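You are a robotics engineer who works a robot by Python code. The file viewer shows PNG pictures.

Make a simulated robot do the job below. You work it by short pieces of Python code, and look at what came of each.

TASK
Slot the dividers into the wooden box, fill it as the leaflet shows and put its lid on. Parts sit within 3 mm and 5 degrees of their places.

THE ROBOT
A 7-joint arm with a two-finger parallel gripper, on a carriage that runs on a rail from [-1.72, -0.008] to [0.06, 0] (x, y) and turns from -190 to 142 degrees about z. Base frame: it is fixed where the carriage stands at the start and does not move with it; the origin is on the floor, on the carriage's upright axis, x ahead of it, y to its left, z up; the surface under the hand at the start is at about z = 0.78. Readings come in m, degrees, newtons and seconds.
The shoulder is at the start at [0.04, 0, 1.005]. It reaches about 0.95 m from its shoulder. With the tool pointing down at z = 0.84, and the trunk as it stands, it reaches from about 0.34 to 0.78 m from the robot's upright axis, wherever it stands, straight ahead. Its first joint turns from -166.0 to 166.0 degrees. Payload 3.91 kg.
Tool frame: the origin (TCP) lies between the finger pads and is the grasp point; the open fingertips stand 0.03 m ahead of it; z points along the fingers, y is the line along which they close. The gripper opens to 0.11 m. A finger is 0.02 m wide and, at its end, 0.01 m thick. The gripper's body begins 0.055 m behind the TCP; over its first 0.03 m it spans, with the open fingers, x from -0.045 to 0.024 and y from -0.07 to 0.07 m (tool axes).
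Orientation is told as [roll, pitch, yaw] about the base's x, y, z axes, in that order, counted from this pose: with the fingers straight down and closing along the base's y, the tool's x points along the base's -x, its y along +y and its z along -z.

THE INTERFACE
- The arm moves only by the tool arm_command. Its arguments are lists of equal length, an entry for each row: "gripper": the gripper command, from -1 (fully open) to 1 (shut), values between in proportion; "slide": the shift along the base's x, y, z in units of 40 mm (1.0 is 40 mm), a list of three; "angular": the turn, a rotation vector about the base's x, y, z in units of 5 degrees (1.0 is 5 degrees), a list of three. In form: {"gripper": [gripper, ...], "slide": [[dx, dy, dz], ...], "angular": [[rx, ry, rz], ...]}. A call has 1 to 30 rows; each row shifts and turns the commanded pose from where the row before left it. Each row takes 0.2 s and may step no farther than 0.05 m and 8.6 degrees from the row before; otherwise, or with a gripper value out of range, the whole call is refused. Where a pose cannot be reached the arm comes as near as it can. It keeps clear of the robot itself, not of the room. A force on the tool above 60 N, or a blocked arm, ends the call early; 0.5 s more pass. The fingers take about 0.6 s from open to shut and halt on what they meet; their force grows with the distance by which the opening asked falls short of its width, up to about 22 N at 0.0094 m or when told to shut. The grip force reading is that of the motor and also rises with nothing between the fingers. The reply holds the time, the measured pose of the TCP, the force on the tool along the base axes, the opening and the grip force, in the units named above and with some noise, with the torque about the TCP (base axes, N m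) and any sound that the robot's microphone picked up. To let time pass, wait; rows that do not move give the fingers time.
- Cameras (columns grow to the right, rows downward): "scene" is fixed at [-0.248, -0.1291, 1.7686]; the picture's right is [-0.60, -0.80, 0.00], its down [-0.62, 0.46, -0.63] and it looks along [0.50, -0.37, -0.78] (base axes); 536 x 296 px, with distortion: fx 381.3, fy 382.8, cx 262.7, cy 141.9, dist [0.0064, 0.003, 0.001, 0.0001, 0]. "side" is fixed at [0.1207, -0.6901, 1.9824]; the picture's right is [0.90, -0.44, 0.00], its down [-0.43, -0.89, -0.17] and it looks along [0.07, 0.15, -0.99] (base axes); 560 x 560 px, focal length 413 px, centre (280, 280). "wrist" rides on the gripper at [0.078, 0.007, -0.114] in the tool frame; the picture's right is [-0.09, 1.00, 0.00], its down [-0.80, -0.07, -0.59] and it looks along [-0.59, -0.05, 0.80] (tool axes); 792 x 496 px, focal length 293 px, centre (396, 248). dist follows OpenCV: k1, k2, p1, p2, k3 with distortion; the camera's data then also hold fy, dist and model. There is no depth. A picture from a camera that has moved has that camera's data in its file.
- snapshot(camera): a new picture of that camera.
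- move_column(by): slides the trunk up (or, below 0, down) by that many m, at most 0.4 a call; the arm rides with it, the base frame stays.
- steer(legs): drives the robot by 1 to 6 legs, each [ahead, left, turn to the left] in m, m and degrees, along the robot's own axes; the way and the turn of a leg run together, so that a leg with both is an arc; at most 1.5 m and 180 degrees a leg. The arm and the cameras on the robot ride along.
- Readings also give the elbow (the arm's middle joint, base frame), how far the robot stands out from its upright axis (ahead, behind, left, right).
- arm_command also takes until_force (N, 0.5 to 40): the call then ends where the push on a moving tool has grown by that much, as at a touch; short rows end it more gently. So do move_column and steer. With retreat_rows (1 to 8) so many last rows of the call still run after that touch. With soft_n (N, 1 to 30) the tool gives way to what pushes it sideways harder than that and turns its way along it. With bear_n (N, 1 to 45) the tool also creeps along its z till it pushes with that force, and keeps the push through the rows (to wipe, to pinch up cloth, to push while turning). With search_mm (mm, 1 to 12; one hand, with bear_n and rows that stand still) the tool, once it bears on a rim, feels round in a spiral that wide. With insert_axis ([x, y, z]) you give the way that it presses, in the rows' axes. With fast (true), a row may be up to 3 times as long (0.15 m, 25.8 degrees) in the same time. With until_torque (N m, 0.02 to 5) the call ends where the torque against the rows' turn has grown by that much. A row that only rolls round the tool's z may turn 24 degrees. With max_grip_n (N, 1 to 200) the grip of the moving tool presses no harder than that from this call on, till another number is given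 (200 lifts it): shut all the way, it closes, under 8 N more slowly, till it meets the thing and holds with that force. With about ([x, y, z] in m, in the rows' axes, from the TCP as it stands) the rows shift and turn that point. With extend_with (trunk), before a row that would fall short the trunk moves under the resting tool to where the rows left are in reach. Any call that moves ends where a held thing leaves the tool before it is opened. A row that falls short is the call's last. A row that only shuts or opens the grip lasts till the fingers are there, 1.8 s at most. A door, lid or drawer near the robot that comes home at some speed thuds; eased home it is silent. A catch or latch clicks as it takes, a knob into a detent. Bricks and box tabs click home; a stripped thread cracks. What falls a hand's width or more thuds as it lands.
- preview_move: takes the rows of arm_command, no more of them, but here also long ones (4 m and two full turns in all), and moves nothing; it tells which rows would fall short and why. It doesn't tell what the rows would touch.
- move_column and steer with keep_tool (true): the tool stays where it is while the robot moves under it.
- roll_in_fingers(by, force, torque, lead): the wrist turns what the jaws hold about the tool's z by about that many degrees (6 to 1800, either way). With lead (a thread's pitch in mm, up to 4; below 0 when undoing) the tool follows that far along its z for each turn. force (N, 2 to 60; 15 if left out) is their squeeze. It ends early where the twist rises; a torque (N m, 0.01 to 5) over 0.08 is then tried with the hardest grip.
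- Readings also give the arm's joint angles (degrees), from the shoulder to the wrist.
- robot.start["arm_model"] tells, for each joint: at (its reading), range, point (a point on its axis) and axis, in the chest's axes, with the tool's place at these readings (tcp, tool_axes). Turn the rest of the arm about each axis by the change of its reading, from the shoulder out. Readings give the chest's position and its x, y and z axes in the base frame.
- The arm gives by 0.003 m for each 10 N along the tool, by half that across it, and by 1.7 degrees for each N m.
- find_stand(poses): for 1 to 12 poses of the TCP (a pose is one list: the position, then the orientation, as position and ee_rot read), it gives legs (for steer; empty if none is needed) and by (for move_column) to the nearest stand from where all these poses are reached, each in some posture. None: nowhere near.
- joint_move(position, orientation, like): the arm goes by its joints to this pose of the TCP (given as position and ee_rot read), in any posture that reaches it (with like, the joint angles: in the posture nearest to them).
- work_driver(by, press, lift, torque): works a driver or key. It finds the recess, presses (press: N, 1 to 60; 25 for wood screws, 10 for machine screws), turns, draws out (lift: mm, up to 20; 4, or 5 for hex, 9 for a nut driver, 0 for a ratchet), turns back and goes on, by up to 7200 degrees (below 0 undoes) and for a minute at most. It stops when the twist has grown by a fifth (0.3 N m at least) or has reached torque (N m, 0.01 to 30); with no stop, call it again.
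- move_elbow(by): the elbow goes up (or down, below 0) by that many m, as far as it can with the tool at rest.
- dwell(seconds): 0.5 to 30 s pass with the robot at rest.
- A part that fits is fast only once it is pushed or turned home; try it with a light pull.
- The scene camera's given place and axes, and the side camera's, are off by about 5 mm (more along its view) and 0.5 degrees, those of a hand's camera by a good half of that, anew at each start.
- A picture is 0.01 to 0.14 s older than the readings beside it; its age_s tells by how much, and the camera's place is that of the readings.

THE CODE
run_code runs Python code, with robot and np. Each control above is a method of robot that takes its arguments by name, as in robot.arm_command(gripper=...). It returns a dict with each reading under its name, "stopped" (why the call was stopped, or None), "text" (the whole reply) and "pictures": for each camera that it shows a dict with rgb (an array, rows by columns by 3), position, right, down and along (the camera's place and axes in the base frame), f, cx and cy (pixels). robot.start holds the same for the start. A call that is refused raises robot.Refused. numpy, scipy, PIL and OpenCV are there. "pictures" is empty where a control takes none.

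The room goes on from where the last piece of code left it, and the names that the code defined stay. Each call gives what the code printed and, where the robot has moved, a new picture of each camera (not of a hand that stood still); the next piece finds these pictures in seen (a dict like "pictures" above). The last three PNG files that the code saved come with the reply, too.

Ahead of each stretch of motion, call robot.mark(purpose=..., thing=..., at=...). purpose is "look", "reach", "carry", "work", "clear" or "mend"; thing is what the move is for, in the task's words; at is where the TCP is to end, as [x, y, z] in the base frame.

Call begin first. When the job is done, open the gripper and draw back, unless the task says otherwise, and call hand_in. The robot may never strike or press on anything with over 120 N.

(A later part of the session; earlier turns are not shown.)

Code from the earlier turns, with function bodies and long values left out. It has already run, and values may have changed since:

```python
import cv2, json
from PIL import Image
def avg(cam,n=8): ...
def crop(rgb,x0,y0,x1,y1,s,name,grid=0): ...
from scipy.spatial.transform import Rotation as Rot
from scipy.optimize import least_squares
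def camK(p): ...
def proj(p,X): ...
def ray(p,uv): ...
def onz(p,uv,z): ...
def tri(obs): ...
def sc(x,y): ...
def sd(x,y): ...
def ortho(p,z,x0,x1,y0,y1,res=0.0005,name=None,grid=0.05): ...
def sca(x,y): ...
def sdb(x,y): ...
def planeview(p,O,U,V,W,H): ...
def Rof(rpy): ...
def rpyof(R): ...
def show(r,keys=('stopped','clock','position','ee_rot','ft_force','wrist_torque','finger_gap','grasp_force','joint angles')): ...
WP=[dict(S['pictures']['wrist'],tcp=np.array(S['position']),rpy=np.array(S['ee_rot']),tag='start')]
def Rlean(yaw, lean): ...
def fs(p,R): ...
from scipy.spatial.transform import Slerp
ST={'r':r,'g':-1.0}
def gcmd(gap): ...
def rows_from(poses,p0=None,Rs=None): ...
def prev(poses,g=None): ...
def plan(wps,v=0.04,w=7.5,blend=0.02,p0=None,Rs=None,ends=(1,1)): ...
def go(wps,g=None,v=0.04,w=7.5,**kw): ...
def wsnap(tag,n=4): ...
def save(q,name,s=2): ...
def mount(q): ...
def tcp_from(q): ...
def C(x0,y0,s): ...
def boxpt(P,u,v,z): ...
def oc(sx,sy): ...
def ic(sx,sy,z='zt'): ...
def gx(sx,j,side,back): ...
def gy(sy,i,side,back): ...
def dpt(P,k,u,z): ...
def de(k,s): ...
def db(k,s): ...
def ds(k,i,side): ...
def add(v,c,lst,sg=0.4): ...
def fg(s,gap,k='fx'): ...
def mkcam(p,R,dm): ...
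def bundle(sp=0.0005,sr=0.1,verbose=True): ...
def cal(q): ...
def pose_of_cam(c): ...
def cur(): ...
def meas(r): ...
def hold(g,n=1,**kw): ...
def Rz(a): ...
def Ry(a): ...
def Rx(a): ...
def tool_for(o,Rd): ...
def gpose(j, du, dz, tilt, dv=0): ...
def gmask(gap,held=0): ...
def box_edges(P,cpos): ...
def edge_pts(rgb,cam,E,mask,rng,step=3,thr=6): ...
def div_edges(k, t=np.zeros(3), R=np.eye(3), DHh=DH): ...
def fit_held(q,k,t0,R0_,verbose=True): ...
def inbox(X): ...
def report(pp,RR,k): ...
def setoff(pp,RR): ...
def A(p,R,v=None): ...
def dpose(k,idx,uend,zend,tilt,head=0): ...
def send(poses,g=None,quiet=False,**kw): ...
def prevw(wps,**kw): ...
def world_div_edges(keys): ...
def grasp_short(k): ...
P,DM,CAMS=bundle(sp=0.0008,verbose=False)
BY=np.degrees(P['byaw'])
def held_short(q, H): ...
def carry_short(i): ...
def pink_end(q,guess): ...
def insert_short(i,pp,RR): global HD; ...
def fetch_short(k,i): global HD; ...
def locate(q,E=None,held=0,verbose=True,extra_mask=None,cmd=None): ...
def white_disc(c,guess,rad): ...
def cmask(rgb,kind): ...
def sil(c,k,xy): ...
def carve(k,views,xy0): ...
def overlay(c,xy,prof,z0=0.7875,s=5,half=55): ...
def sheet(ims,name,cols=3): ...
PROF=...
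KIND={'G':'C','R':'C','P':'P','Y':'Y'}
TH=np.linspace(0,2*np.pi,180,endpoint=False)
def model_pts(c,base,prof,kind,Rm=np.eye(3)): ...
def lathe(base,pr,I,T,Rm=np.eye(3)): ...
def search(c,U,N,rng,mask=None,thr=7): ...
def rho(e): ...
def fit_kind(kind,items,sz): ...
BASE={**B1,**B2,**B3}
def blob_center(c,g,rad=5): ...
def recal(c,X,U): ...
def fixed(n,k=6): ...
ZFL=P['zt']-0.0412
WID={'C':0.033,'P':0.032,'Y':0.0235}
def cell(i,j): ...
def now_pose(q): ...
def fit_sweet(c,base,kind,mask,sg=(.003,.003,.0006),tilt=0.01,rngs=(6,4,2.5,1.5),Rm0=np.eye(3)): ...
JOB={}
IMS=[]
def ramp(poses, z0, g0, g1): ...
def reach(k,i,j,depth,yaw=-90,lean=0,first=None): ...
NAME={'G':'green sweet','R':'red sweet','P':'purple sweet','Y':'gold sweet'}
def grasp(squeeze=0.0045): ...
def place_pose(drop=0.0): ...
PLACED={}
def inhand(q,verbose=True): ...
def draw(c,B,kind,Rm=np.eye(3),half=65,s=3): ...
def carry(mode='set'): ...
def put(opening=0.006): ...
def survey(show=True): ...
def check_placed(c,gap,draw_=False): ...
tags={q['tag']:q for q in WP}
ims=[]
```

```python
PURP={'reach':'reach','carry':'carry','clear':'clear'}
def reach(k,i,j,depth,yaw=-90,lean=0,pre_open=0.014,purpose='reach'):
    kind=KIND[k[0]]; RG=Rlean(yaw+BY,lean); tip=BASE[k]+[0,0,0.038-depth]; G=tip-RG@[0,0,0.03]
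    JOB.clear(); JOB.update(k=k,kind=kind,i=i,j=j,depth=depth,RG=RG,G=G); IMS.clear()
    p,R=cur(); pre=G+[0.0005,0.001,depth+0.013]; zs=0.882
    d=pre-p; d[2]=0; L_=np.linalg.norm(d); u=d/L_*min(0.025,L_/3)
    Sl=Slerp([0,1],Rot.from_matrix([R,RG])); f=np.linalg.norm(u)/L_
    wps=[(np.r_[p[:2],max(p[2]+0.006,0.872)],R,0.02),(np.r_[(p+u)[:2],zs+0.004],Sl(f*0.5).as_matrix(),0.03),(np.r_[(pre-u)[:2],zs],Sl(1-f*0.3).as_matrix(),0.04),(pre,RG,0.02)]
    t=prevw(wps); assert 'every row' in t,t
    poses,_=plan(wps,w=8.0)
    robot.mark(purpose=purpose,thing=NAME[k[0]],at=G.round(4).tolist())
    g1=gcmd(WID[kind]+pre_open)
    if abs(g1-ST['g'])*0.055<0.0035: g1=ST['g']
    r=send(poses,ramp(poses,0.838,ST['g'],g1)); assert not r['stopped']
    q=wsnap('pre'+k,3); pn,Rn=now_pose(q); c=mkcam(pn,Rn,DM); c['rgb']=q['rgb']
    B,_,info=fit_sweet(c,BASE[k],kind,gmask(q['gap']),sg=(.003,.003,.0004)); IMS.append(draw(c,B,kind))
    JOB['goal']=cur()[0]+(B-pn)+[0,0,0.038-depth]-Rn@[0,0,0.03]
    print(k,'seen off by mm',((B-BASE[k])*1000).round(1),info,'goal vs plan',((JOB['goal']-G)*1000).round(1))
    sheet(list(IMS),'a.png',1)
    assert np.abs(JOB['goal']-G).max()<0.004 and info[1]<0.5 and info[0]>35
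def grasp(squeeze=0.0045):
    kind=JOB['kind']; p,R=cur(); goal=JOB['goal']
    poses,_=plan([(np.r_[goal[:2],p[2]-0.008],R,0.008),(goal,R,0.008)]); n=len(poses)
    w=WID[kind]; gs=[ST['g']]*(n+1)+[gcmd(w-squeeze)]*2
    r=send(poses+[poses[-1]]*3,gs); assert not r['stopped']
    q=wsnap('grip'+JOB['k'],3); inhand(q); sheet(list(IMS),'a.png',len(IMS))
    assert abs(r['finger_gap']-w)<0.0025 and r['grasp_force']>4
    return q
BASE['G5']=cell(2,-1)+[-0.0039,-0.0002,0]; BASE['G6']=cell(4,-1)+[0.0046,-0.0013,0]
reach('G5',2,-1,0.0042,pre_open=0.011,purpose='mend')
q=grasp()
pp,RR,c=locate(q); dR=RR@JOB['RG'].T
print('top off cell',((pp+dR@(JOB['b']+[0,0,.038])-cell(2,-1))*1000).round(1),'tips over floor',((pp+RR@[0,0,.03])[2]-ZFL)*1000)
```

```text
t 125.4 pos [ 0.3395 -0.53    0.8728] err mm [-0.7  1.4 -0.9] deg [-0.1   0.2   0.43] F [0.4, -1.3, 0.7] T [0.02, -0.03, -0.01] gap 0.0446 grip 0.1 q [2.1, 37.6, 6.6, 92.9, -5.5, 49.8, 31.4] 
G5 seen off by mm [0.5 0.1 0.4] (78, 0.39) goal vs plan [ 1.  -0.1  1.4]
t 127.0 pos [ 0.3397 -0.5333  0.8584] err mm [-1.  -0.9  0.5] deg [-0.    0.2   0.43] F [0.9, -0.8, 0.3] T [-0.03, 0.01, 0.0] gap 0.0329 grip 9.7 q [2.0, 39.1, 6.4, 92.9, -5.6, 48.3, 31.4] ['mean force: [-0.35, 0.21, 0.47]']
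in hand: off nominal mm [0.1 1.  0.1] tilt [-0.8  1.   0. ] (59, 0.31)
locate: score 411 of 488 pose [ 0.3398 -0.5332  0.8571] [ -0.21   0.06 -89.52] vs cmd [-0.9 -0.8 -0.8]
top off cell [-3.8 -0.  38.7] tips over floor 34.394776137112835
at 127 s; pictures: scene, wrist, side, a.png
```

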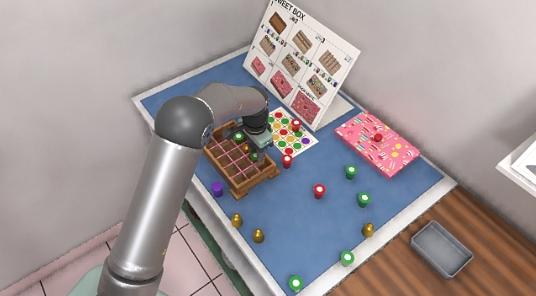

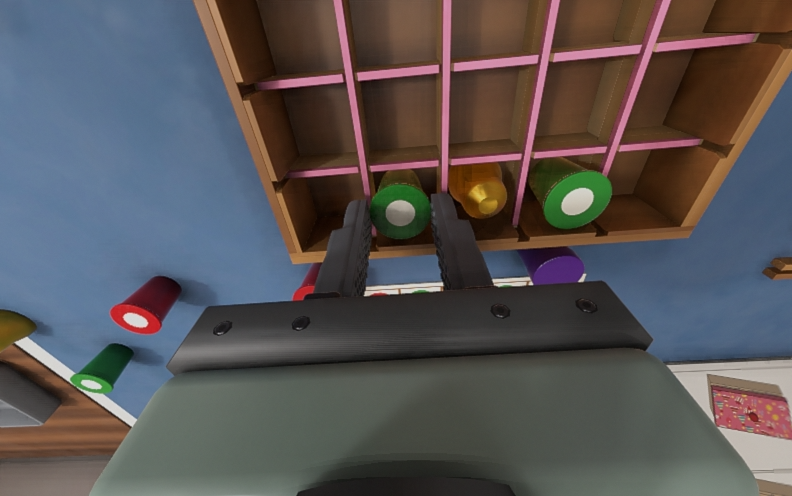

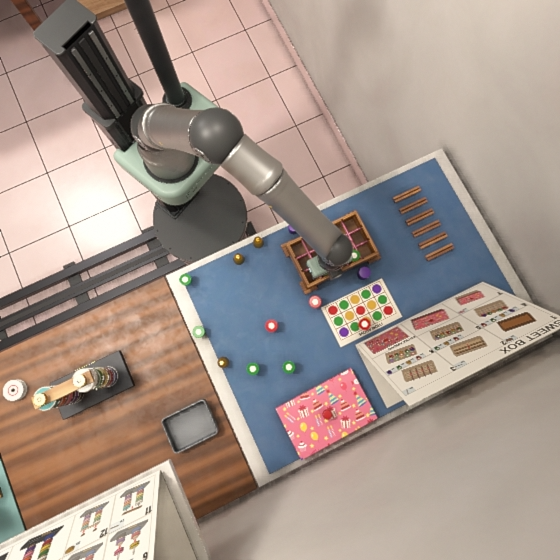

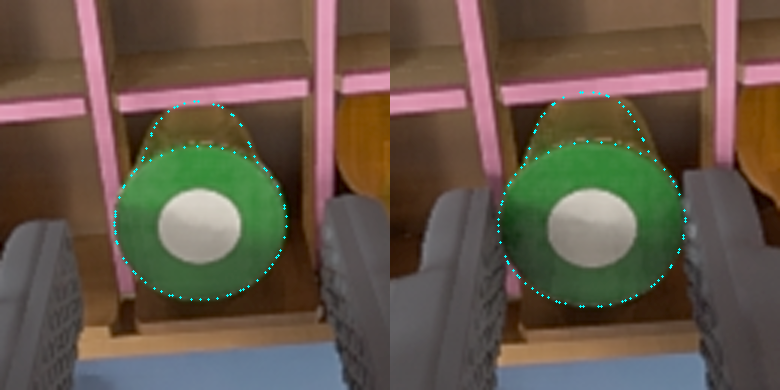

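```python
def release(opening=0.0105):
    kind=JOB['kind']
    robot.mark(purpose='clear',thing=NAME[JOB['k'][0]],at=(cur()[0]+[0,0,0.02]).round(4).tolist())
    r=hold(gcmd(WID[kind]+opening),1,quiet=True)
    q=wsnap('put'+JOB['k'],3); pp,RR,c=locate(q,verbose=False); C0=cell(JOB['i'],JOB['j']); JOB['c']=c
    B,Rm,info=fit_sweet(c,C0,kind,gmask(q['gap']+0.002),sg=(.002,.002,.0004),tilt=1.0,rngs=(5,3,2,1.5))
    print(JOB['k'],'placed: off mm',((B-C0)*1000).round(1),'tilt',np.degrees(Rot.from_matrix(Rm).as_rotvec()).round(1),info,'tips over floor mm',round(((pp+RR@[0,0,.03])[2]-ZFL)*1000,1))
    PLACED[JOB['k']]=(JOB['i'],JOB['j'],B); IMS.append(draw(c,B,kind,Rm)); sheet(list(IMS),'a.png',len(IMS))
    check_placed(c,q['gap'])
def check_placed(c,gap,name='b.png',skip=True):
    out=[]; ims=[]; m=gmask(gap+0.002)
    for k,(i,j,B0) in PLACED.items():
        C0=cell(i,j); u=proj(c,C0+[0,0,.038])
        if (skip and k==JOB['k']) or not(15<u[0]<776 and 15<u[1]<480) or not m[int(u[1]),int(u[0])]: continue
        B,Rm,info=fit_top(c,np.r_[B0[:2],ZFL],KIND[k[0]],m); out.append((k,((B-C0)[:2]*1000).round(1).tolist(),info[1])); ims.append(draw(c,B,KIND[k[0]]))
    print('others off their cells, mm:',out)
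    if ims: sheet(ims,name,min(5,len(ims)))
def fit_top(c,base,kind,mask,rngs=(6,4,2.5,1.5)):
    # upright sweet, from the edges above the dividers only
    pr=np.array(PROF[kind],float); y=np.zeros(2)
    for rng in rngs:
        B=base+np.r_[y*.003,0]; I,T,N=model_pts(c,B,pr,kind); X=lathe(B,pr,I,T); hi=X[:,2]>base[2]+(0.0275 if kind=='Y' else 0.036)
        I,T,N=I[hi],T[hi],N[hi]
        if kind=='Y':
            for idx in (len(pr)-1,len(pr)-2):
                t=TH[::6]; i_=np.full(len(t),float(idx)); a=proj(c,lathe(B,pr,i_,t+.01))-proj(c,lathe(B,pr,i_,t-.01)); n=np.c_[a[:,1],-a[:,0]]; n/=np.linalg.norm(n,axis=1)[:,None]
                I,T,N=np.r_[I,i_],np.r_[T,t],np.r_[N,n]
        U,ok=search(c,proj(c,lathe(B,pr,I,T)),N,rng,mask); I,T,N,U=I[ok],T[ok],N[ok],U[ok]
        def res(y,raw=False):
            e=((proj(c,lathe(base+np.r_[y*.003,0],pr,I,T))-U)*N).sum(1)
            return e if raw else np.r_[rho(e/(0.35*rng/1.5))*0.6,y]
        y=least_squares(res,y).x
    e=res(y,True); return base+np.r_[y*.003,0],np.eye(3),(len(e),round(float(np.median(abs(e))),2) if len(e) else 9)
def recentre(q):
    pp,RR,c=locate(q,verbose=False); dR=RR@JOB['RG'].T; C0=cell(JOB['i'],JOB['j'])
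    e=pp+dR@(JOB['b']+[0,0,.038])-C0; dz=0.0374-((pp+RR@[0,0,.03])[2]-ZFL); print('shift',(-e[:2]*1000).round(1),'lift',round(dz*1000,1))
    p,R=cur(); t=p+np.r_[-e[:2],dz]
    robot.mark(purpose='mend',thing=NAME[JOB['k'][0]],at=t.round(4).tolist())
    r=go([(p+[0,0,dz*0.7],R,0.002),(t,R,0.002)])
    q=wsnap('mend',3); inhand(q); pp,RR,c=locate(q,verbose=False); dR=RR@JOB['RG'].T
    e=pp+dR@(JOB['b']+[0,0,.038])-C0; print('now off',(e*1000).round(1),'tips',round(((pp+RR@[0,0,.03])[2]-ZFL)*1000,1)); return e
e=recentre(q)
if np.hypot(*e[:2])<0.0015: release()
```

```text
shift [3.8 0. ] lift 3.0
t 128.5 pos [ 0.3446 -0.534   0.8615] err mm [ 0.1 -1.6  0.6] deg [-0.    0.1   0.43] F [-0.3, -0.1, 0.0] T [0.01, 0.0, 0.05] gap 0.0329 grip 9.4 q [1.7, 39.1, 6.4, 92.2, -5.6, 48.9, 31.7] 
in hand: off nominal mm [0.3 1.2 0.3] tilt [ 0.7 -0.4  0. ] (75, 0.62)
now off [ 0.5 -0.2 42.1] tips 37.5
t 129.0 pos [ 0.3445 -0.5341  0.8613] err mm [ 0.  -1.7  0.4] deg [-0.4   0.3   0.43] F [0.2, 0.5, -0.1] T [0.0, 0.01, -0.03] gap 0.0439 grip 0.1 q [1.4, 39.1, 6.2, 92.3, -5.8, 48.7, 31.9] ['mean force: [0.18, -0.21, 0.04]']
G5 placed: off mm [ 0.6 -1.   0.4] tilt [-0.6 -1.1  0. ] (77, 0.33) tips over floor mm 37.4
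others off their cells, mm: [('G6', [4.4, -1.4], 0.21)]
at 129 s; pictures: scene, wrist, side, a.png, b.png
```

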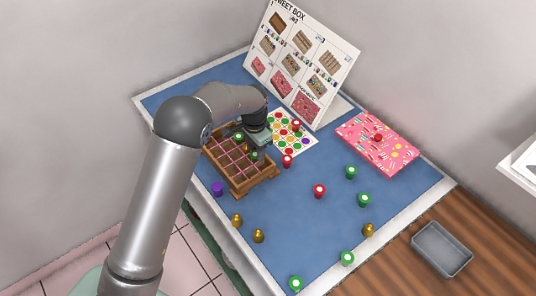

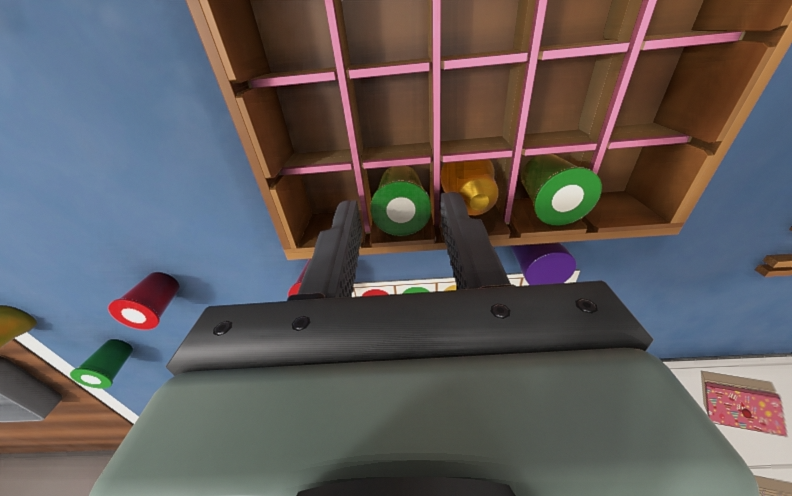

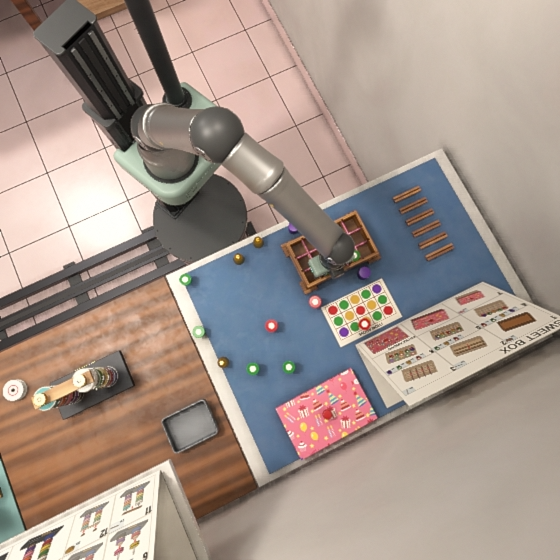

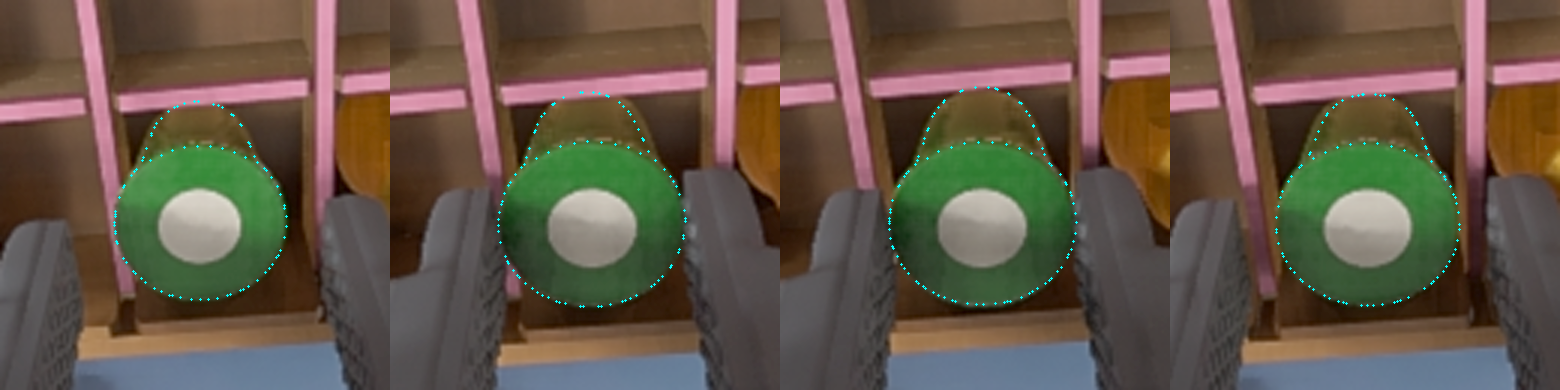

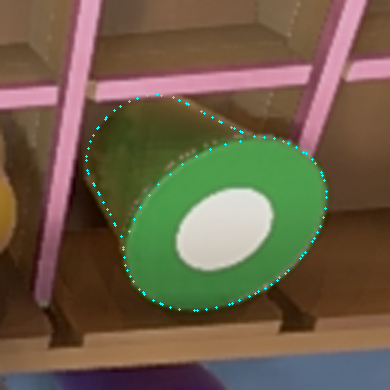

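```python
BASE['G6']=cell(4,-1)+[0.0044,-0.0012,0]
reach('G6',4,-1,0.0042,pre_open=0.011,purpose='mend')
q=grasp()
e=recentre(q)
if np.hypot(*e[:2])<0.0015: release()
survey()
```

```text
t 130.4 pos [ 0.4352 -0.5321  0.8724] err mm [ 0.7 -0.2 -1.3] deg [-0.3   0.4   0.33] F [0.3, -0.5, -1.0] T [-0.01, -0.01, 0.05] gap 0.0439 grip 0.0 q [-6.6, 44.2, 6.2, 80.2, -5.8, 55.9, 39.0] 
G6 seen off by mm [1.3 0.2 0.7] (81, 0.45) goal vs plan [1.2 0.5 1.3]
t 132.1 pos [ 0.4345 -0.5326  0.8572] err mm [-0.7 -0.2 -0.6] deg [-0.4   0.4   0.33] F [-0.6, 0.6, -0.1] T [-0.03, 0.04, 0.02] gap 0.033 grip 9.2 q [-6.7, 45.6, 6.0, 80.4, -5.9, 54.2, 39.1] ['mean force: [0.25, -0.01, 0.26]']
in hand: off nominal mm [-0.1  0.3  0.2] tilt [-0.3 -1.9  0. ] (64, 0.34)
shift [-4.7  1.3] lift 3.7
t 133.4 pos [ 0.4308 -0.5306  0.8625] err mm [0.3 0.5 1. ] deg [-0.4   0.3   0.23] F [0.0, -0.1, -0.1] T [0.01, 0.03, 0.0] gap 0.033 grip 9.0 q [-6.3, 44.7, 6.0, 81.3, -5.8, 54.1, 38.7] 
in hand: off nominal mm [0.4 0.4 0.3] tilt [ 0.6 -0.7  0. ] (69, 0.58)
now off [ 0.1 -0.1 42.5] tips 38.0
t 133.9 pos [ 0.4309 -0.5307  0.8623] err mm [0.4 0.4 0.8] deg [-0.4   0.3   0.23] F [0.2, -0.6, 0.9] T [-0.03, 0.02, -0.01] gap 0.0443 grip 0.0 q [-6.3, 44.8, 6.0, 81.3, -5.8, 54.2, 38.7] ['mean force: [-0.1, -0.09, 0.01]']
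G6 placed: off mm [ 0.  -0.   0.4] tilt [-0.5 -1.1  0. ] (79, 0.33) tips over floor mm 37.9
others off their cells, mm: [('G5', [0.6, -1.1], 0.17)]
survey: changed or hidden: []
at 134 s; pictures: scene, wrist, side, a.png, b.png
```

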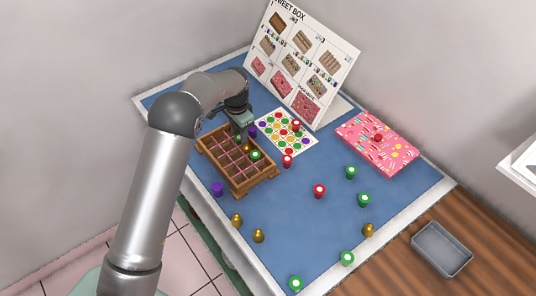

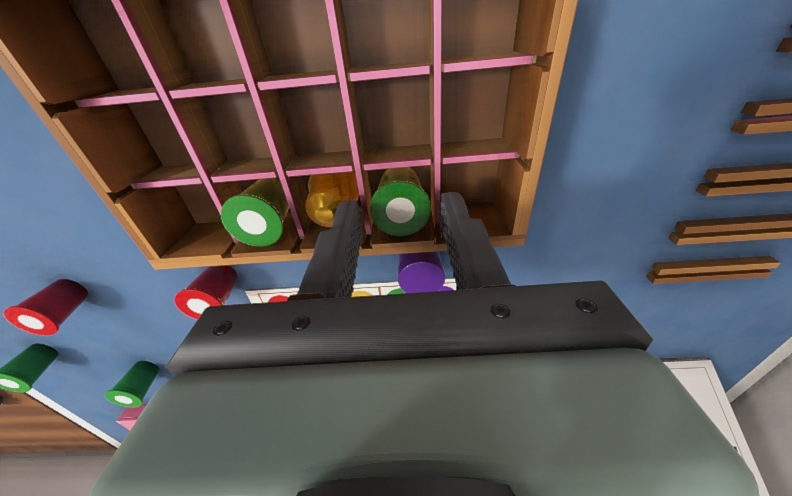

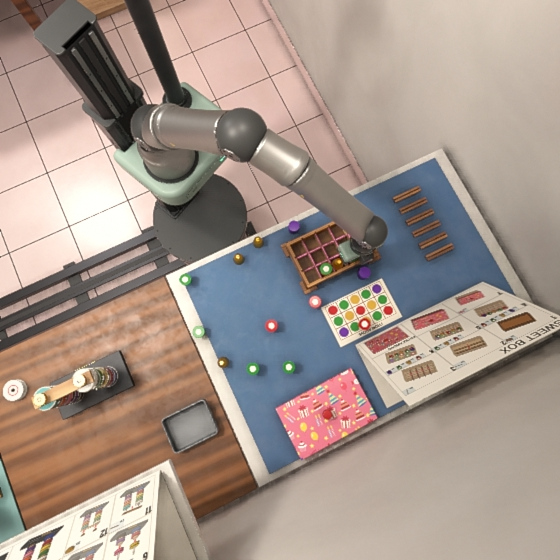

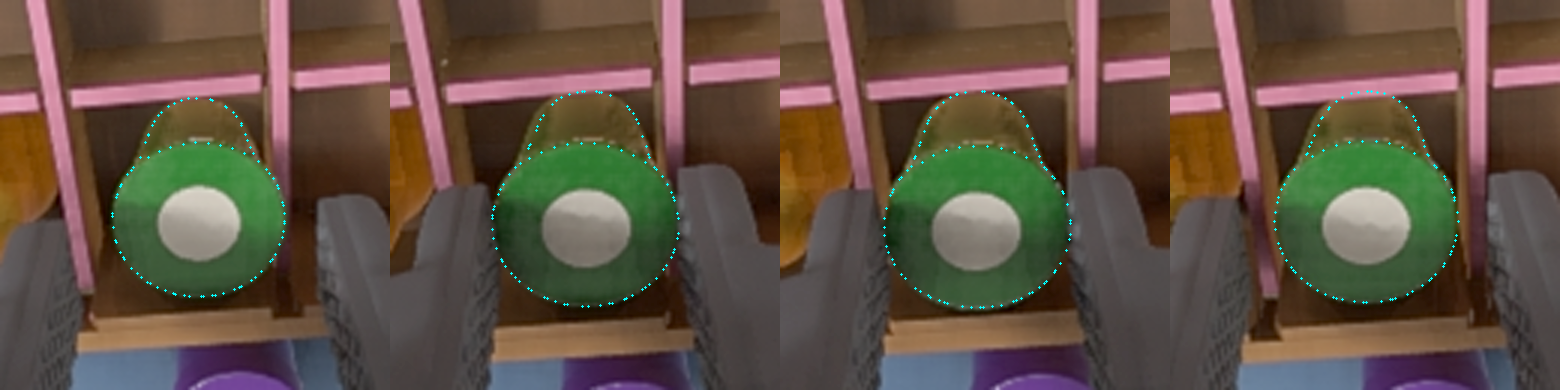

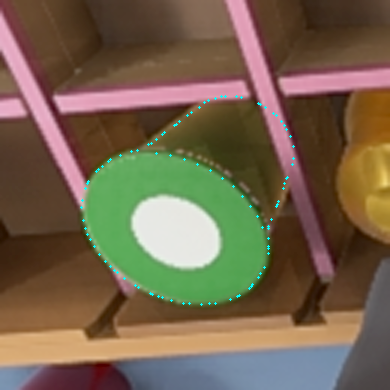

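```python
def put(opening=0.0105):
    p,R=cur(); m=JOB['move'].copy()
    if JOB['mode']=='set':
        r=go([(p+np.r_[m[:2],m[2]+0.0025],R,0.004),(p+m+[0,0,-0.0012],R,0.002)],until_force=2)
    else:
        r=go([(p+np.r_[m[:2],m[2]*0.6],R,0.004),(p+m,R,0.003)],until_force=3)
        assert not r['stopped']
    release(opening)
reach('P2',1,-1,0.0042,pre_open=0.012)
q=grasp()
carry('rim')
```

```text
t 135.4 pos [ 0.4413 -0.5899  0.8691] err mm [ 0.8 -1.   0.4] deg [-0.3   0.3   0.43] F [0.4, -0.3, 0.6] T [0.02, -0.03, 0.0] gap 0.0443 grip 0.1 q [-5.0, 52.5, 5.7, 64.9, -5.6, 62.7, 35.8] 
P2 seen off by mm [1.2 0.1 0.1] (80, 0.22) goal vs plan [1.  0.6 0.5]
t 137.2 pos [ 0.4413 -0.5911  0.8521] err mm [ 0.3 -1.8  0.1] deg [-0.4   0.2   0.33] F [-0.3, -1.0, -0.4] T [0.0, 0.0, 0.02] gap 0.0315 grip 9.4 q [-5.0, 53.7, 5.6, 65.3, -5.7, 61.1, 35.8] ['mean force: [-0.01, -0.22, 0.12]']
in hand: off nominal mm [-0.1  0.3 -0. ] tilt [ 0.1 -0.8  0. ] (64, 0.15)
t 139.9 pos [ 0.3007 -0.5313  0.8719] err mm [-0.3  0.3 -0.8] deg [-0.4   0.2   0.33] F [0.0, 0.7, 0.2] T [0.03, -0.03, 0.01] gap 0.0315 grip 10.0 q [6.0, 35.6, 6.7, 96.7, -5.8, 47.9, 28.1] 
in hand: off nominal mm [-0.1  0.4  0.2] tilt [ 0.4 -0.5  0. ] (75, 0.25)
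locate: score 302 of 366 pose [ 0.3    -0.5323  0.8717] [ -0.35  -0.26 -89.52] vs cmd [-1.  -0.7 -1. ]
move mm [ 0.8 -0.3 -7. ]
at 140 s; pictures: scene, wrist, side, a.png
```

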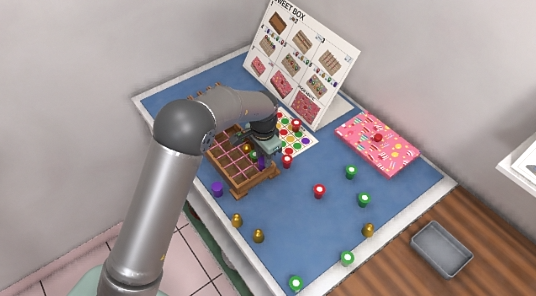

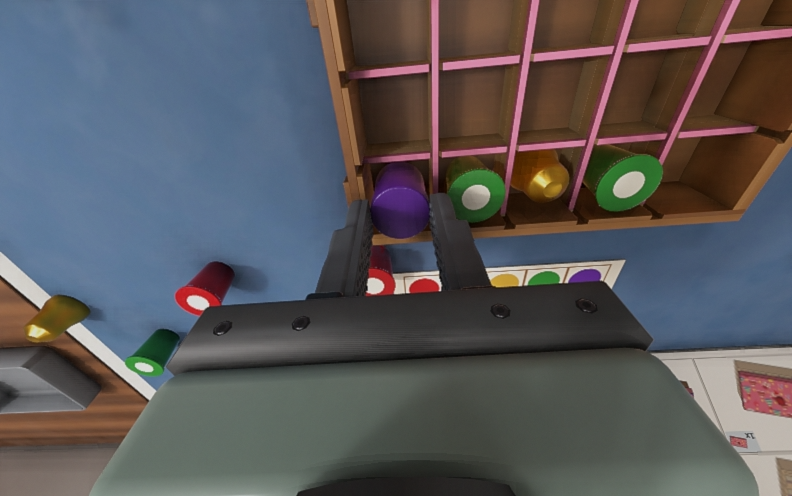

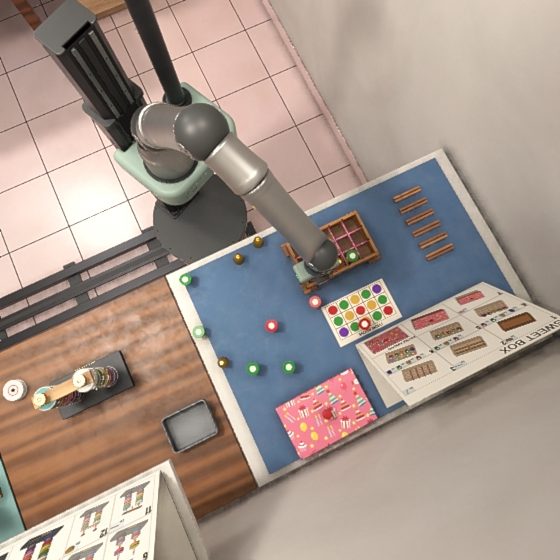

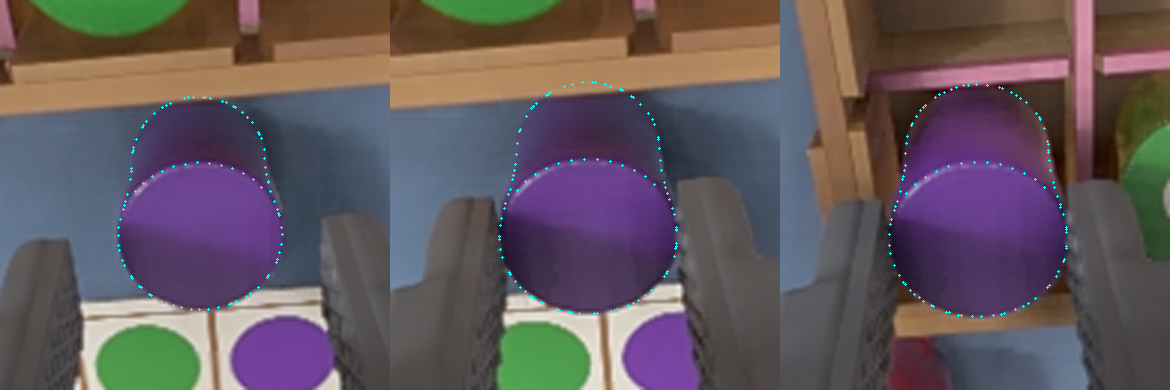

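```python
put(); survey()
```

```text
t 141.0 pos [ 0.3021 -0.5326  0.8658] err mm [ 0.3 -0.6  0. ] deg [-0.4   0.2   0.33] F [0.0, -0.1, 0.2] T [0.0, -0.02, 0.01] gap 0.0315 grip 9.4 q [5.8, 36.3, 6.5, 96.8, -5.9, 47.1, 28.3] 
t 141.6 pos [ 0.3021 -0.5325  0.8657] err mm [ 0.3 -0.5 -0.1] deg [-0.4   0.2   0.33] F [-1.1, -0.2, -1.0] T [-0.03, -0.02, 0.03] gap 0.0425 grip 0.0 q [5.8, 36.3, 6.6, 96.8, -5.9, 47.1, 28.3] ['mean force: [0.34, 0.25, -0.32]']
P2 placed: off mm [0.4 0.  0.4] tilt [-1.3 -0.7  0. ] (86, 0.29) tips over floor mm 41.8
others off their cells, mm: [('G6', [-0.5, -0.5], 0.27), ('Y3', [0.5, 0.5], 0.38)]
survey: changed or hidden: []
at 142 s; pictures: scene, wrist, side, a.png, b.png
```

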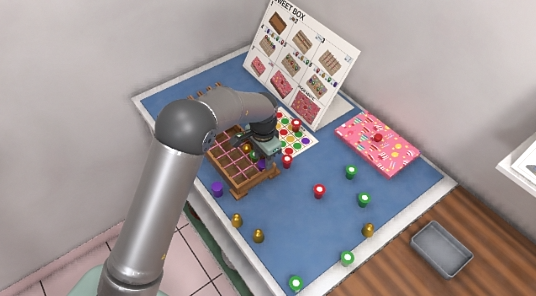

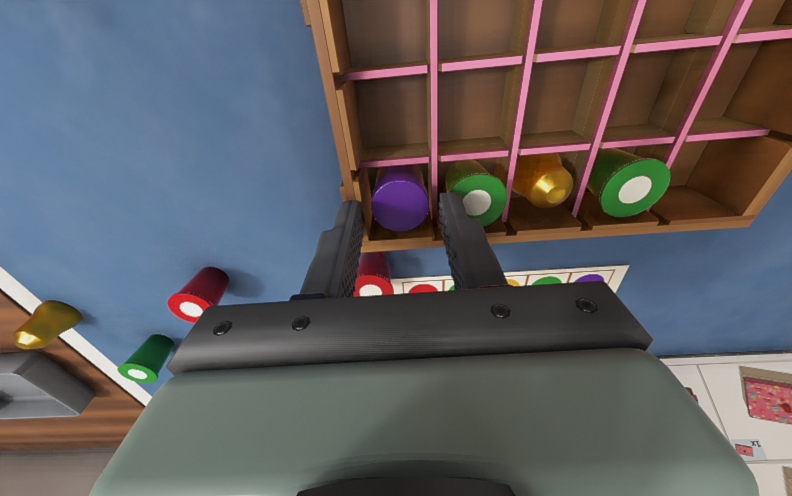

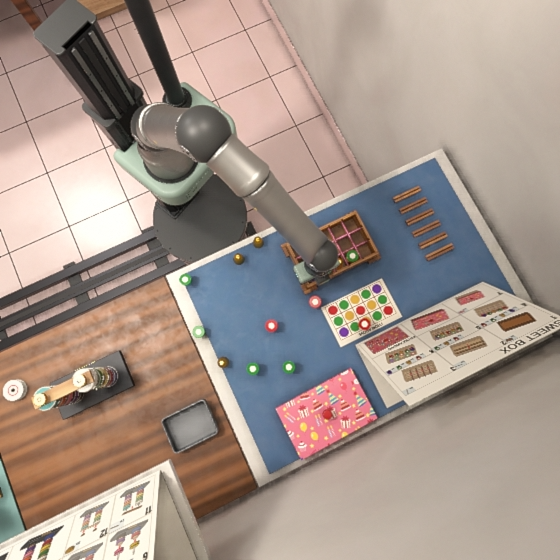

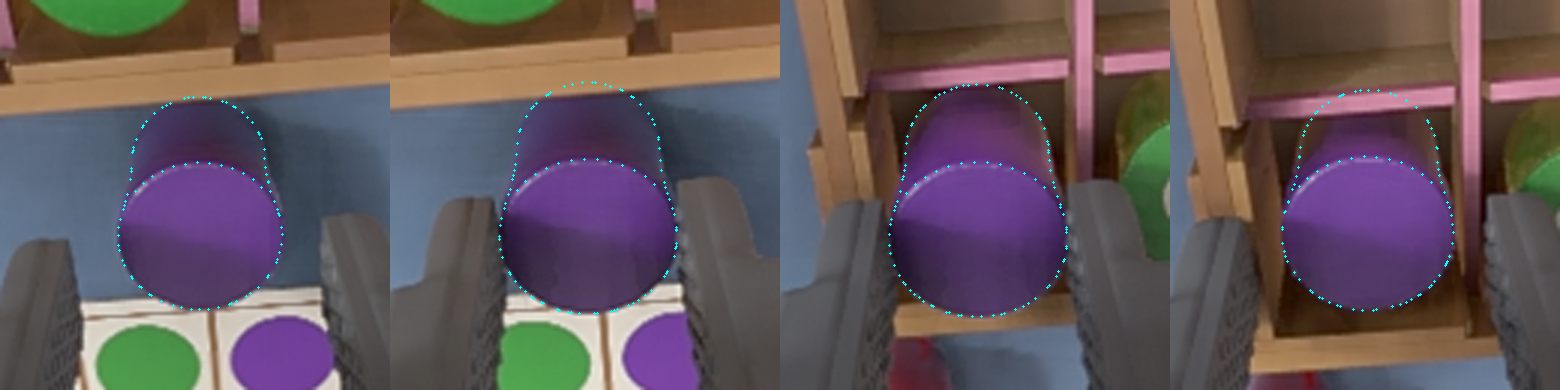

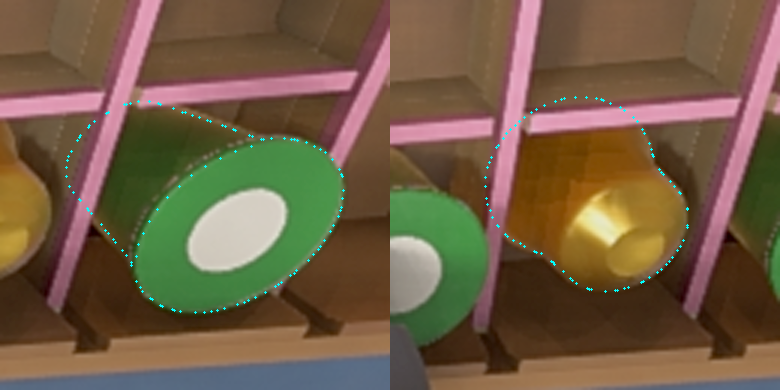

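```python
def one(k,i,j,depth,mode,yaw=-90,lean=0,opening=0.0105):
    bad=survey(False); assert not bad or k not in [b[0] for b in bad],bad
    reach(k,i,j,depth,yaw,lean,pre_open=0.012); grasp(); carry(mode)
    assert np.abs(JOB['move'][:2]).max()<0.003 and np.degrees(Rot.from_matrix(JOB['Rm']).magnitude())<3.5
    put(opening); survey()
one('R2',5,-1,0.0042,'rim')
```

```text
t 143.1 pos [ 0.2764 -0.6032  0.8688] err mm [0.3 0.2 0.3] deg [-0.3   0.3   0.13] F [0.1, 0.0, -0.1] T [0.01, -0.01, -0.01] gap 0.0425 grip 0.1 q [10.0, 43.3, 6.0, 83.0, -5.6, 53.9, 22.5] 
R2 seen off by mm [0.3 0.1 0.4] (80, 0.18) goal vs plan [0.6 0.6 0.6]
t 144.9 pos [ 0.2769 -0.6056  0.8519] err mm [ 0.7 -1.8 -0. ] deg [-0.3   0.3   0.13] F [0.6, -0.2, 0.3] T [-0.01, 0.0, 0.0] gap 0.033 grip 7.9 q [9.8, 44.7, 5.8, 83.1, -5.7, 52.2, 22.6] ['mean force: [0.12, -0.22, 0.1]']
in hand: off nominal mm [0.2 0.8 0.2] tilt [0.4 0.6 0. ] (69, 0.16)
t 147.8 pos [ 0.4727 -0.5322  0.8723] err mm [ 0.  -0.9 -0.4] deg [-0.3   0.3   0.13] F [-0.8, -0.2, 0.0] T [-0.01, 0.04, 0.04] gap 0.033 grip 7.9 q [-9.0, 47.9, 7.3, 73.6, -6.9, 58.9, 42.2] 
in hand: off nominal mm [0.3 0.9 0.3] tilt [ 0.4 -0.2  0. ] (71, 0.39)
locate: score 325 of 375 pose [ 0.4722 -0.5326  0.8719] [ -0.22  -0.29 -89.47] vs cmd [-0.5 -1.3 -0.8]
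move mm [ 0.3  0.2 -7.2]
t 148.8 pos [ 0.4735 -0.5328  0.8655] err mm [ 0.5 -1.7 -0.1] deg [-0.3   0.4   0.43] F [-0.1, -0.3, 0.3] T [0.01, 0.02, -0.03] gap 0.033 grip 8.0 q [-9.0, 48.4, 7.2, 73.7, -6.9, 58.2, 42.2] 
t 149.4 pos [ 0.4734 -0.5328  0.8656] err mm [ 0.4 -1.7  0. ] deg [-0.3   0.4   0.43] F [-1.3, 0.5, -0.5] T [0.0, 0.0, 0.0] gap 0.0438 grip 0.0 q [-9.0, 48.4, 7.2, 73.7, -6.9, 58.2, 42.2] ['mean force: [-0.36, -0.31, -0.49]']
R2 placed: off mm [-0.6 -0.1  0.4] tilt [-1.2 -1.8  0. ] (72, 0.29) tips over floor mm 42.4
others off their cells, mm: [('G5', [0.5, -1.2], 0.28), ('Y3', [-0.4, 0.6], 0.34), ('P2', [0.1, -0.3], 0.33)]
survey: changed or hidden: []
at 149 s; pictures: scene, wrist, side, a.png, b.png
```

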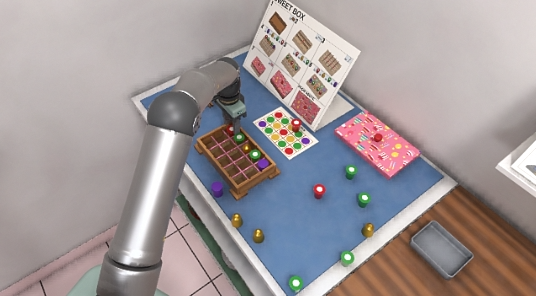

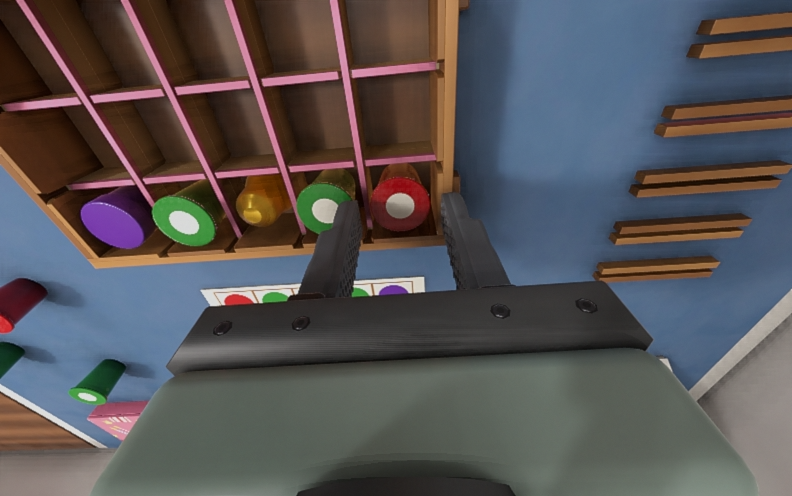

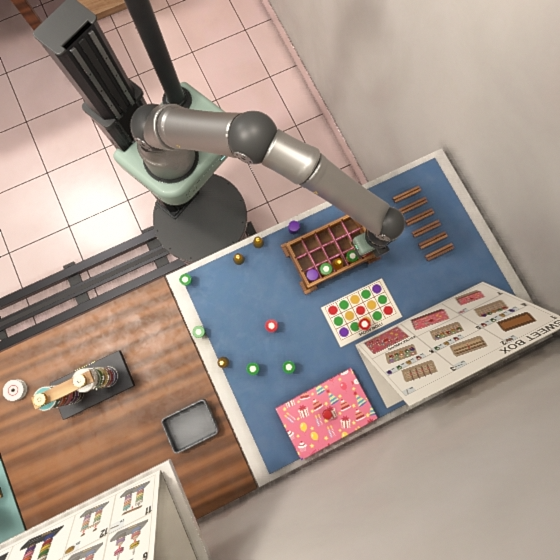

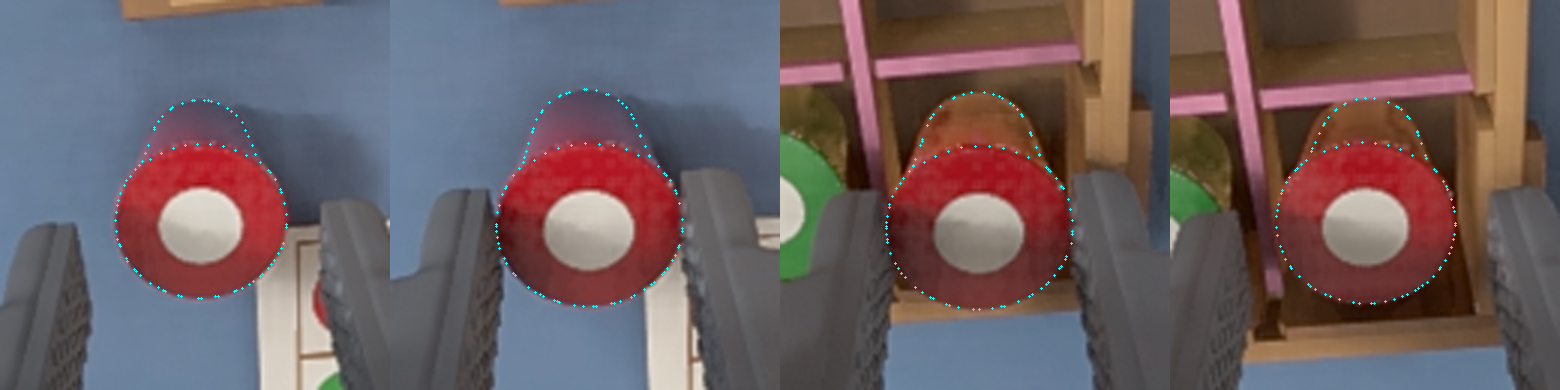

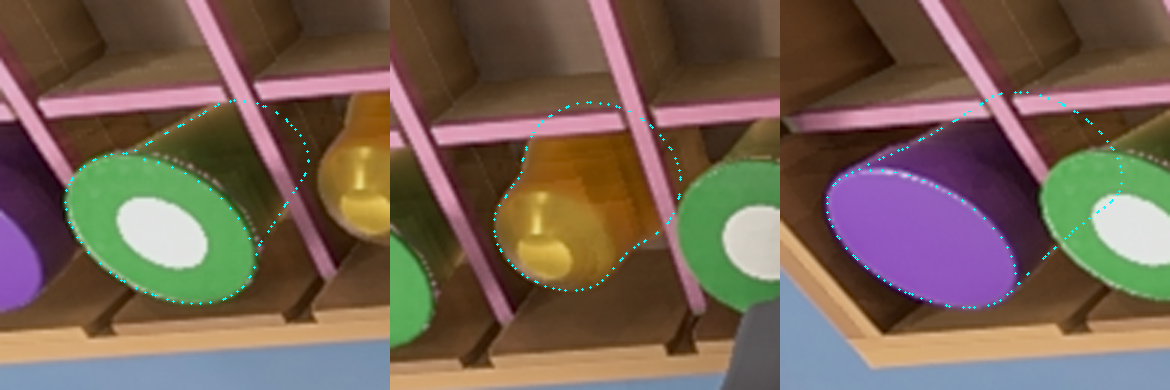

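```python
one('Y2',4,0,0.009,'set')
```

```text
t 152.1 pos [ 0.2039 -0.3708  0.8684] err mm [-1.1 -0.6 -0.1] deg [-0.4   0.3   0.33] F [0.5, 0.2, 0.0] T [0.0, 0.0, 0.02] gap 0.0351 grip 0.0 q [9.3, 15.3, 5.2, 133.2, -3.5, 31.4, 23.5] 
Y2 seen off by mm [0.9 0.5 0.2] (65, 0.21) goal vs plan [1.5 1.1 0.6]
t 154.0 pos [ 0.2046 -0.371   0.8473] err mm [-1.4 -0.9  0.2] deg [-0.3   0.4   0.33] F [-0.1, -0.6, 0.1] T [0.08, 0.02, 0.0] gap 0.0237 grip 10.3 q [8.5, 18.5, 4.7, 133.7, -4.2, 27.8, 24.5] ['mean force: [-0.09, 0.02, 0.15]']
in hand: off nominal mm [-0.2 -0.3  0.1] tilt [ 0.7 -1.1  0. ] (54, 0.18)
t 157.2 pos [ 0.4291 -0.4892  0.8612] err mm [-0.8 -1.8 -1.5] deg [-0.3   0.4   0.33] F [0.3, -0.7, -0.7] T [-0.02, 0.0, 0.01] gap 0.0237 grip 9.7 q [-6.9, 40.2, 8.3, 90.2, -7.6, 50.1, 42.9] 
in hand: off nominal mm [ 0.3 -0.3  0.2] tilt [ 1.7 -0.5  0. ] (40, 0.27)
locate: score 503 of 625 pose [ 0.4286 -0.4888  0.8608] [ -0.18  -0.21 -89.5 ] vs cmd [-1.3 -1.3 -1.9]
move mm [ 0.5  0.1 -9.3]
t 159.0 pos [ 0.4287 -0.4888  0.852 ] err mm [-1.7 -1.4  0. ] deg [-0.3   0.4   0.33] F [-0.8, -0.1, 0.8] T [0.0, -0.02, -0.01] gap 0.0237 grip 9.9 q [-7.0, 41.1, 8.2, 90.3, -7.7, 49.1, 43.0] ['touch in row 5 of 5']
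t 159.5 pos [ 0.4287 -0.4888  0.8519] err mm [-1.7 -1.4 -0.1] deg [-0.3   0.4   0.33] F [-0.4, -0.6, -0.8] T [-0.02, 0.01, -0.03] gap 0.0333 grip 0.0 q [-7.0, 41.1, 8.2, 90.3, -7.7, 49.1, 43.0] ['mean force: [-0.07, 0.3, 0.16]']
Y2 placed: off mm [ 0.1 -0.3  0.3] tilt [ 0.4 -0.7  0. ] (61, 0.44) tips over floor mm 28.5
others off their cells, mm: [('G6', [-0.4, -0.3], 0.22), ('G5', [0.4, -1.0], 0.24), ('P2', [0.3, 0.2], 0.22)]
survey: changed or hidden: []
at 160 s; pictures: scene, wrist, side, a.png, b.png
```

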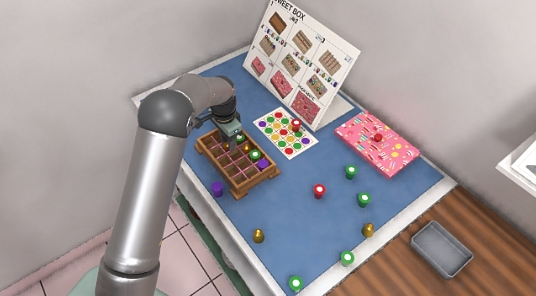

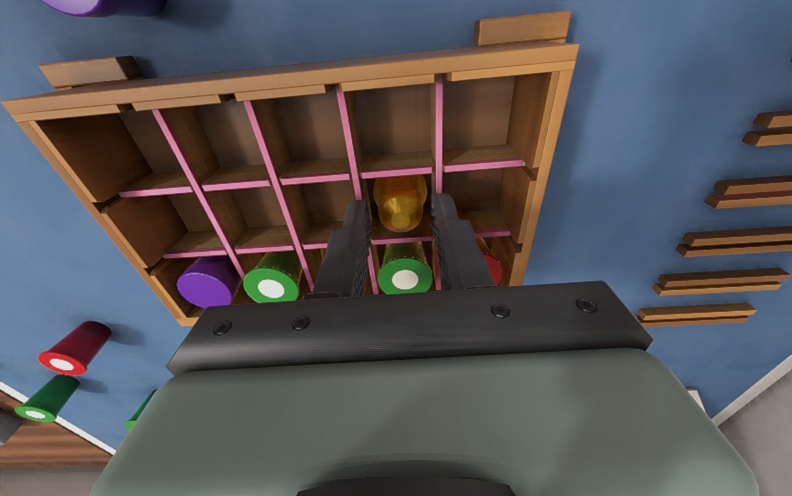

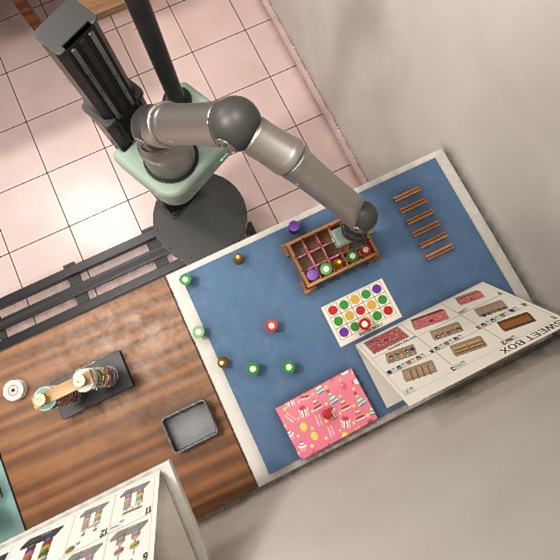

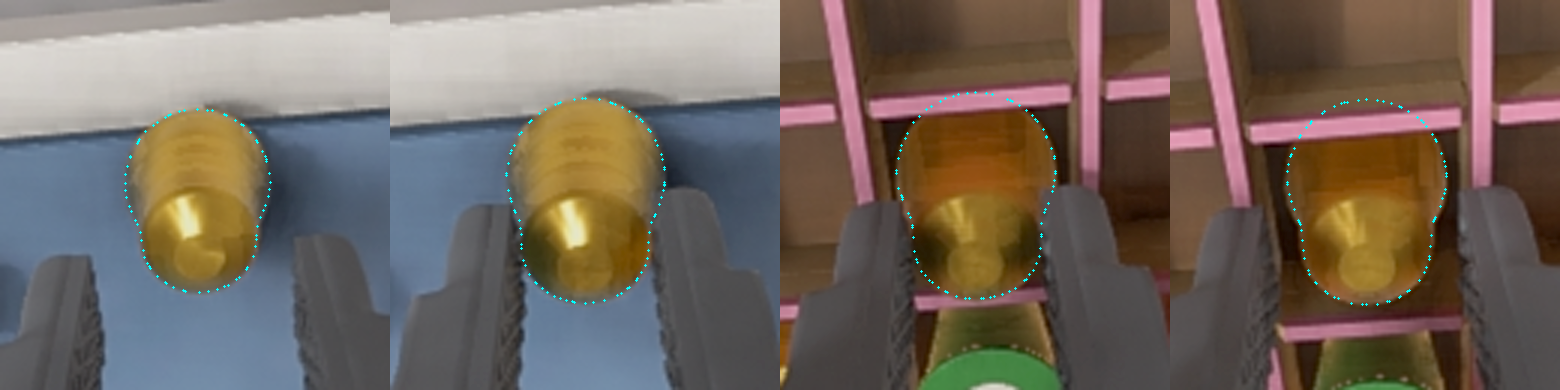

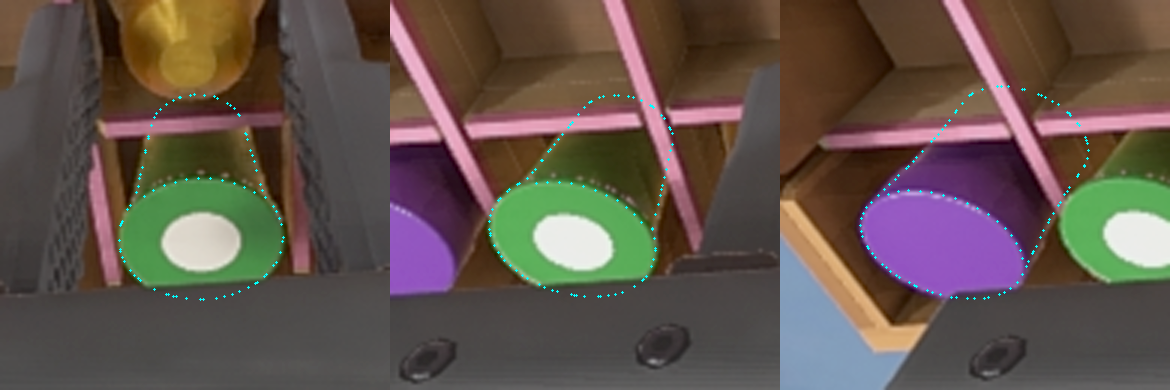

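```python
one('Y1',2,0,0.009,'set')
```

```text
t 162.1 pos [ 0.1306 -0.3924  0.8682] err mm [-1.3 -0.9 -0.3] deg [-0.3   0.3   0.33] F [0.1, -0.1, 0.9] T [-0.01, 0.02, 0.02] gap 0.0333 grip 0.1 q [20.8, 15.4, 4.4, 132.7, -2.9, 31.7, 10.6] 
Y1 seen off by mm [1.3 0.8 0.3] (69, 0.15) goal vs plan [2.1 1.5 0.4]
t 163.9 pos [ 0.1341 -0.3922  0.8467] err mm [ 0.5 -1.3 -0.2] deg [-0.3   0.4   0.23] F [-0.1, -0.1, 0.3] T [-0.02, -0.01, -0.01] gap 0.0236 grip 10.5 q [20.0, 18.5, 4.0, 133.4, -3.6, 28.0, 11.7] ['mean force: [-0.1, -0.14, 0.19]']
in hand: off nominal mm [-0.1 -0.5  0.1] tilt [ 0.8 -0.4  0. ] (50, 0.14)
t 166.9 pos [ 0.344  -0.4875  0.862 ] err mm [ 0.2  0.1 -0.7] deg [-0.3   0.4   0.23] F [0.8, -0.1, -1.0] T [0.01, 0.01, 0.03] gap 0.0236 grip 11.3 q [1.5, 34.3, 8.8, 101.1, -7.7, 45.1, 35.9] 
in hand: off nominal mm [ 0.4 -1.   0.1] tilt [ 0.6 -0.4  0. ] (32, 0.31)
locate: score 573 of 660 pose [ 0.3434 -0.489   0.8622] [ -0.55  -0.16 -89.5 ] vs cmd [-0.4 -1.4 -0.4]
move mm [ -0.2   0.8 -10.6]
t 168.1 pos [ 0.3443 -0.4878  0.8511] err mm [ 0.7 -1.   0.2] deg [-0.3   0.4   0.23] F [-0.9, 0.3, 0.5] T [0.03, 0.03, -0.01] gap 0.0236 grip 11.6 q [1.3, 35.3, 8.6, 101.6, -7.8, 43.7, 36.1] 
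t 168.7 pos [ 0.3435 -0.4881  0.8513] err mm [-0.1 -1.3  0.4] deg [-0.2   0.4   0.23] F [0.3, 1.2, 0.2] T [-0.01, 0.02, 0.02] gap 0.0339 grip 0.1 q [1.3, 35.4, 8.6, 101.6, -7.9, 43.6, 36.1] ['mean force: [0.15, 0.18, 0.52]']
Y1 placed: off mm [-0.8  0.4  0.2] tilt [-0.3 -0.6  0. ] (56, 0.29) tips over floor mm 27.1
others off their cells, mm: [('G6', [-0.0, 0.0], 0.16), ('G5', [0.6, -1.1], 0.18), ('R2', [-1.0, -0.4], 0.21), ('Y2', [0.8, -0.3], 0.33)]
survey: changed or hidden: []
at 169 s; pictures: scene, wrist, side, a.png, b.png
```

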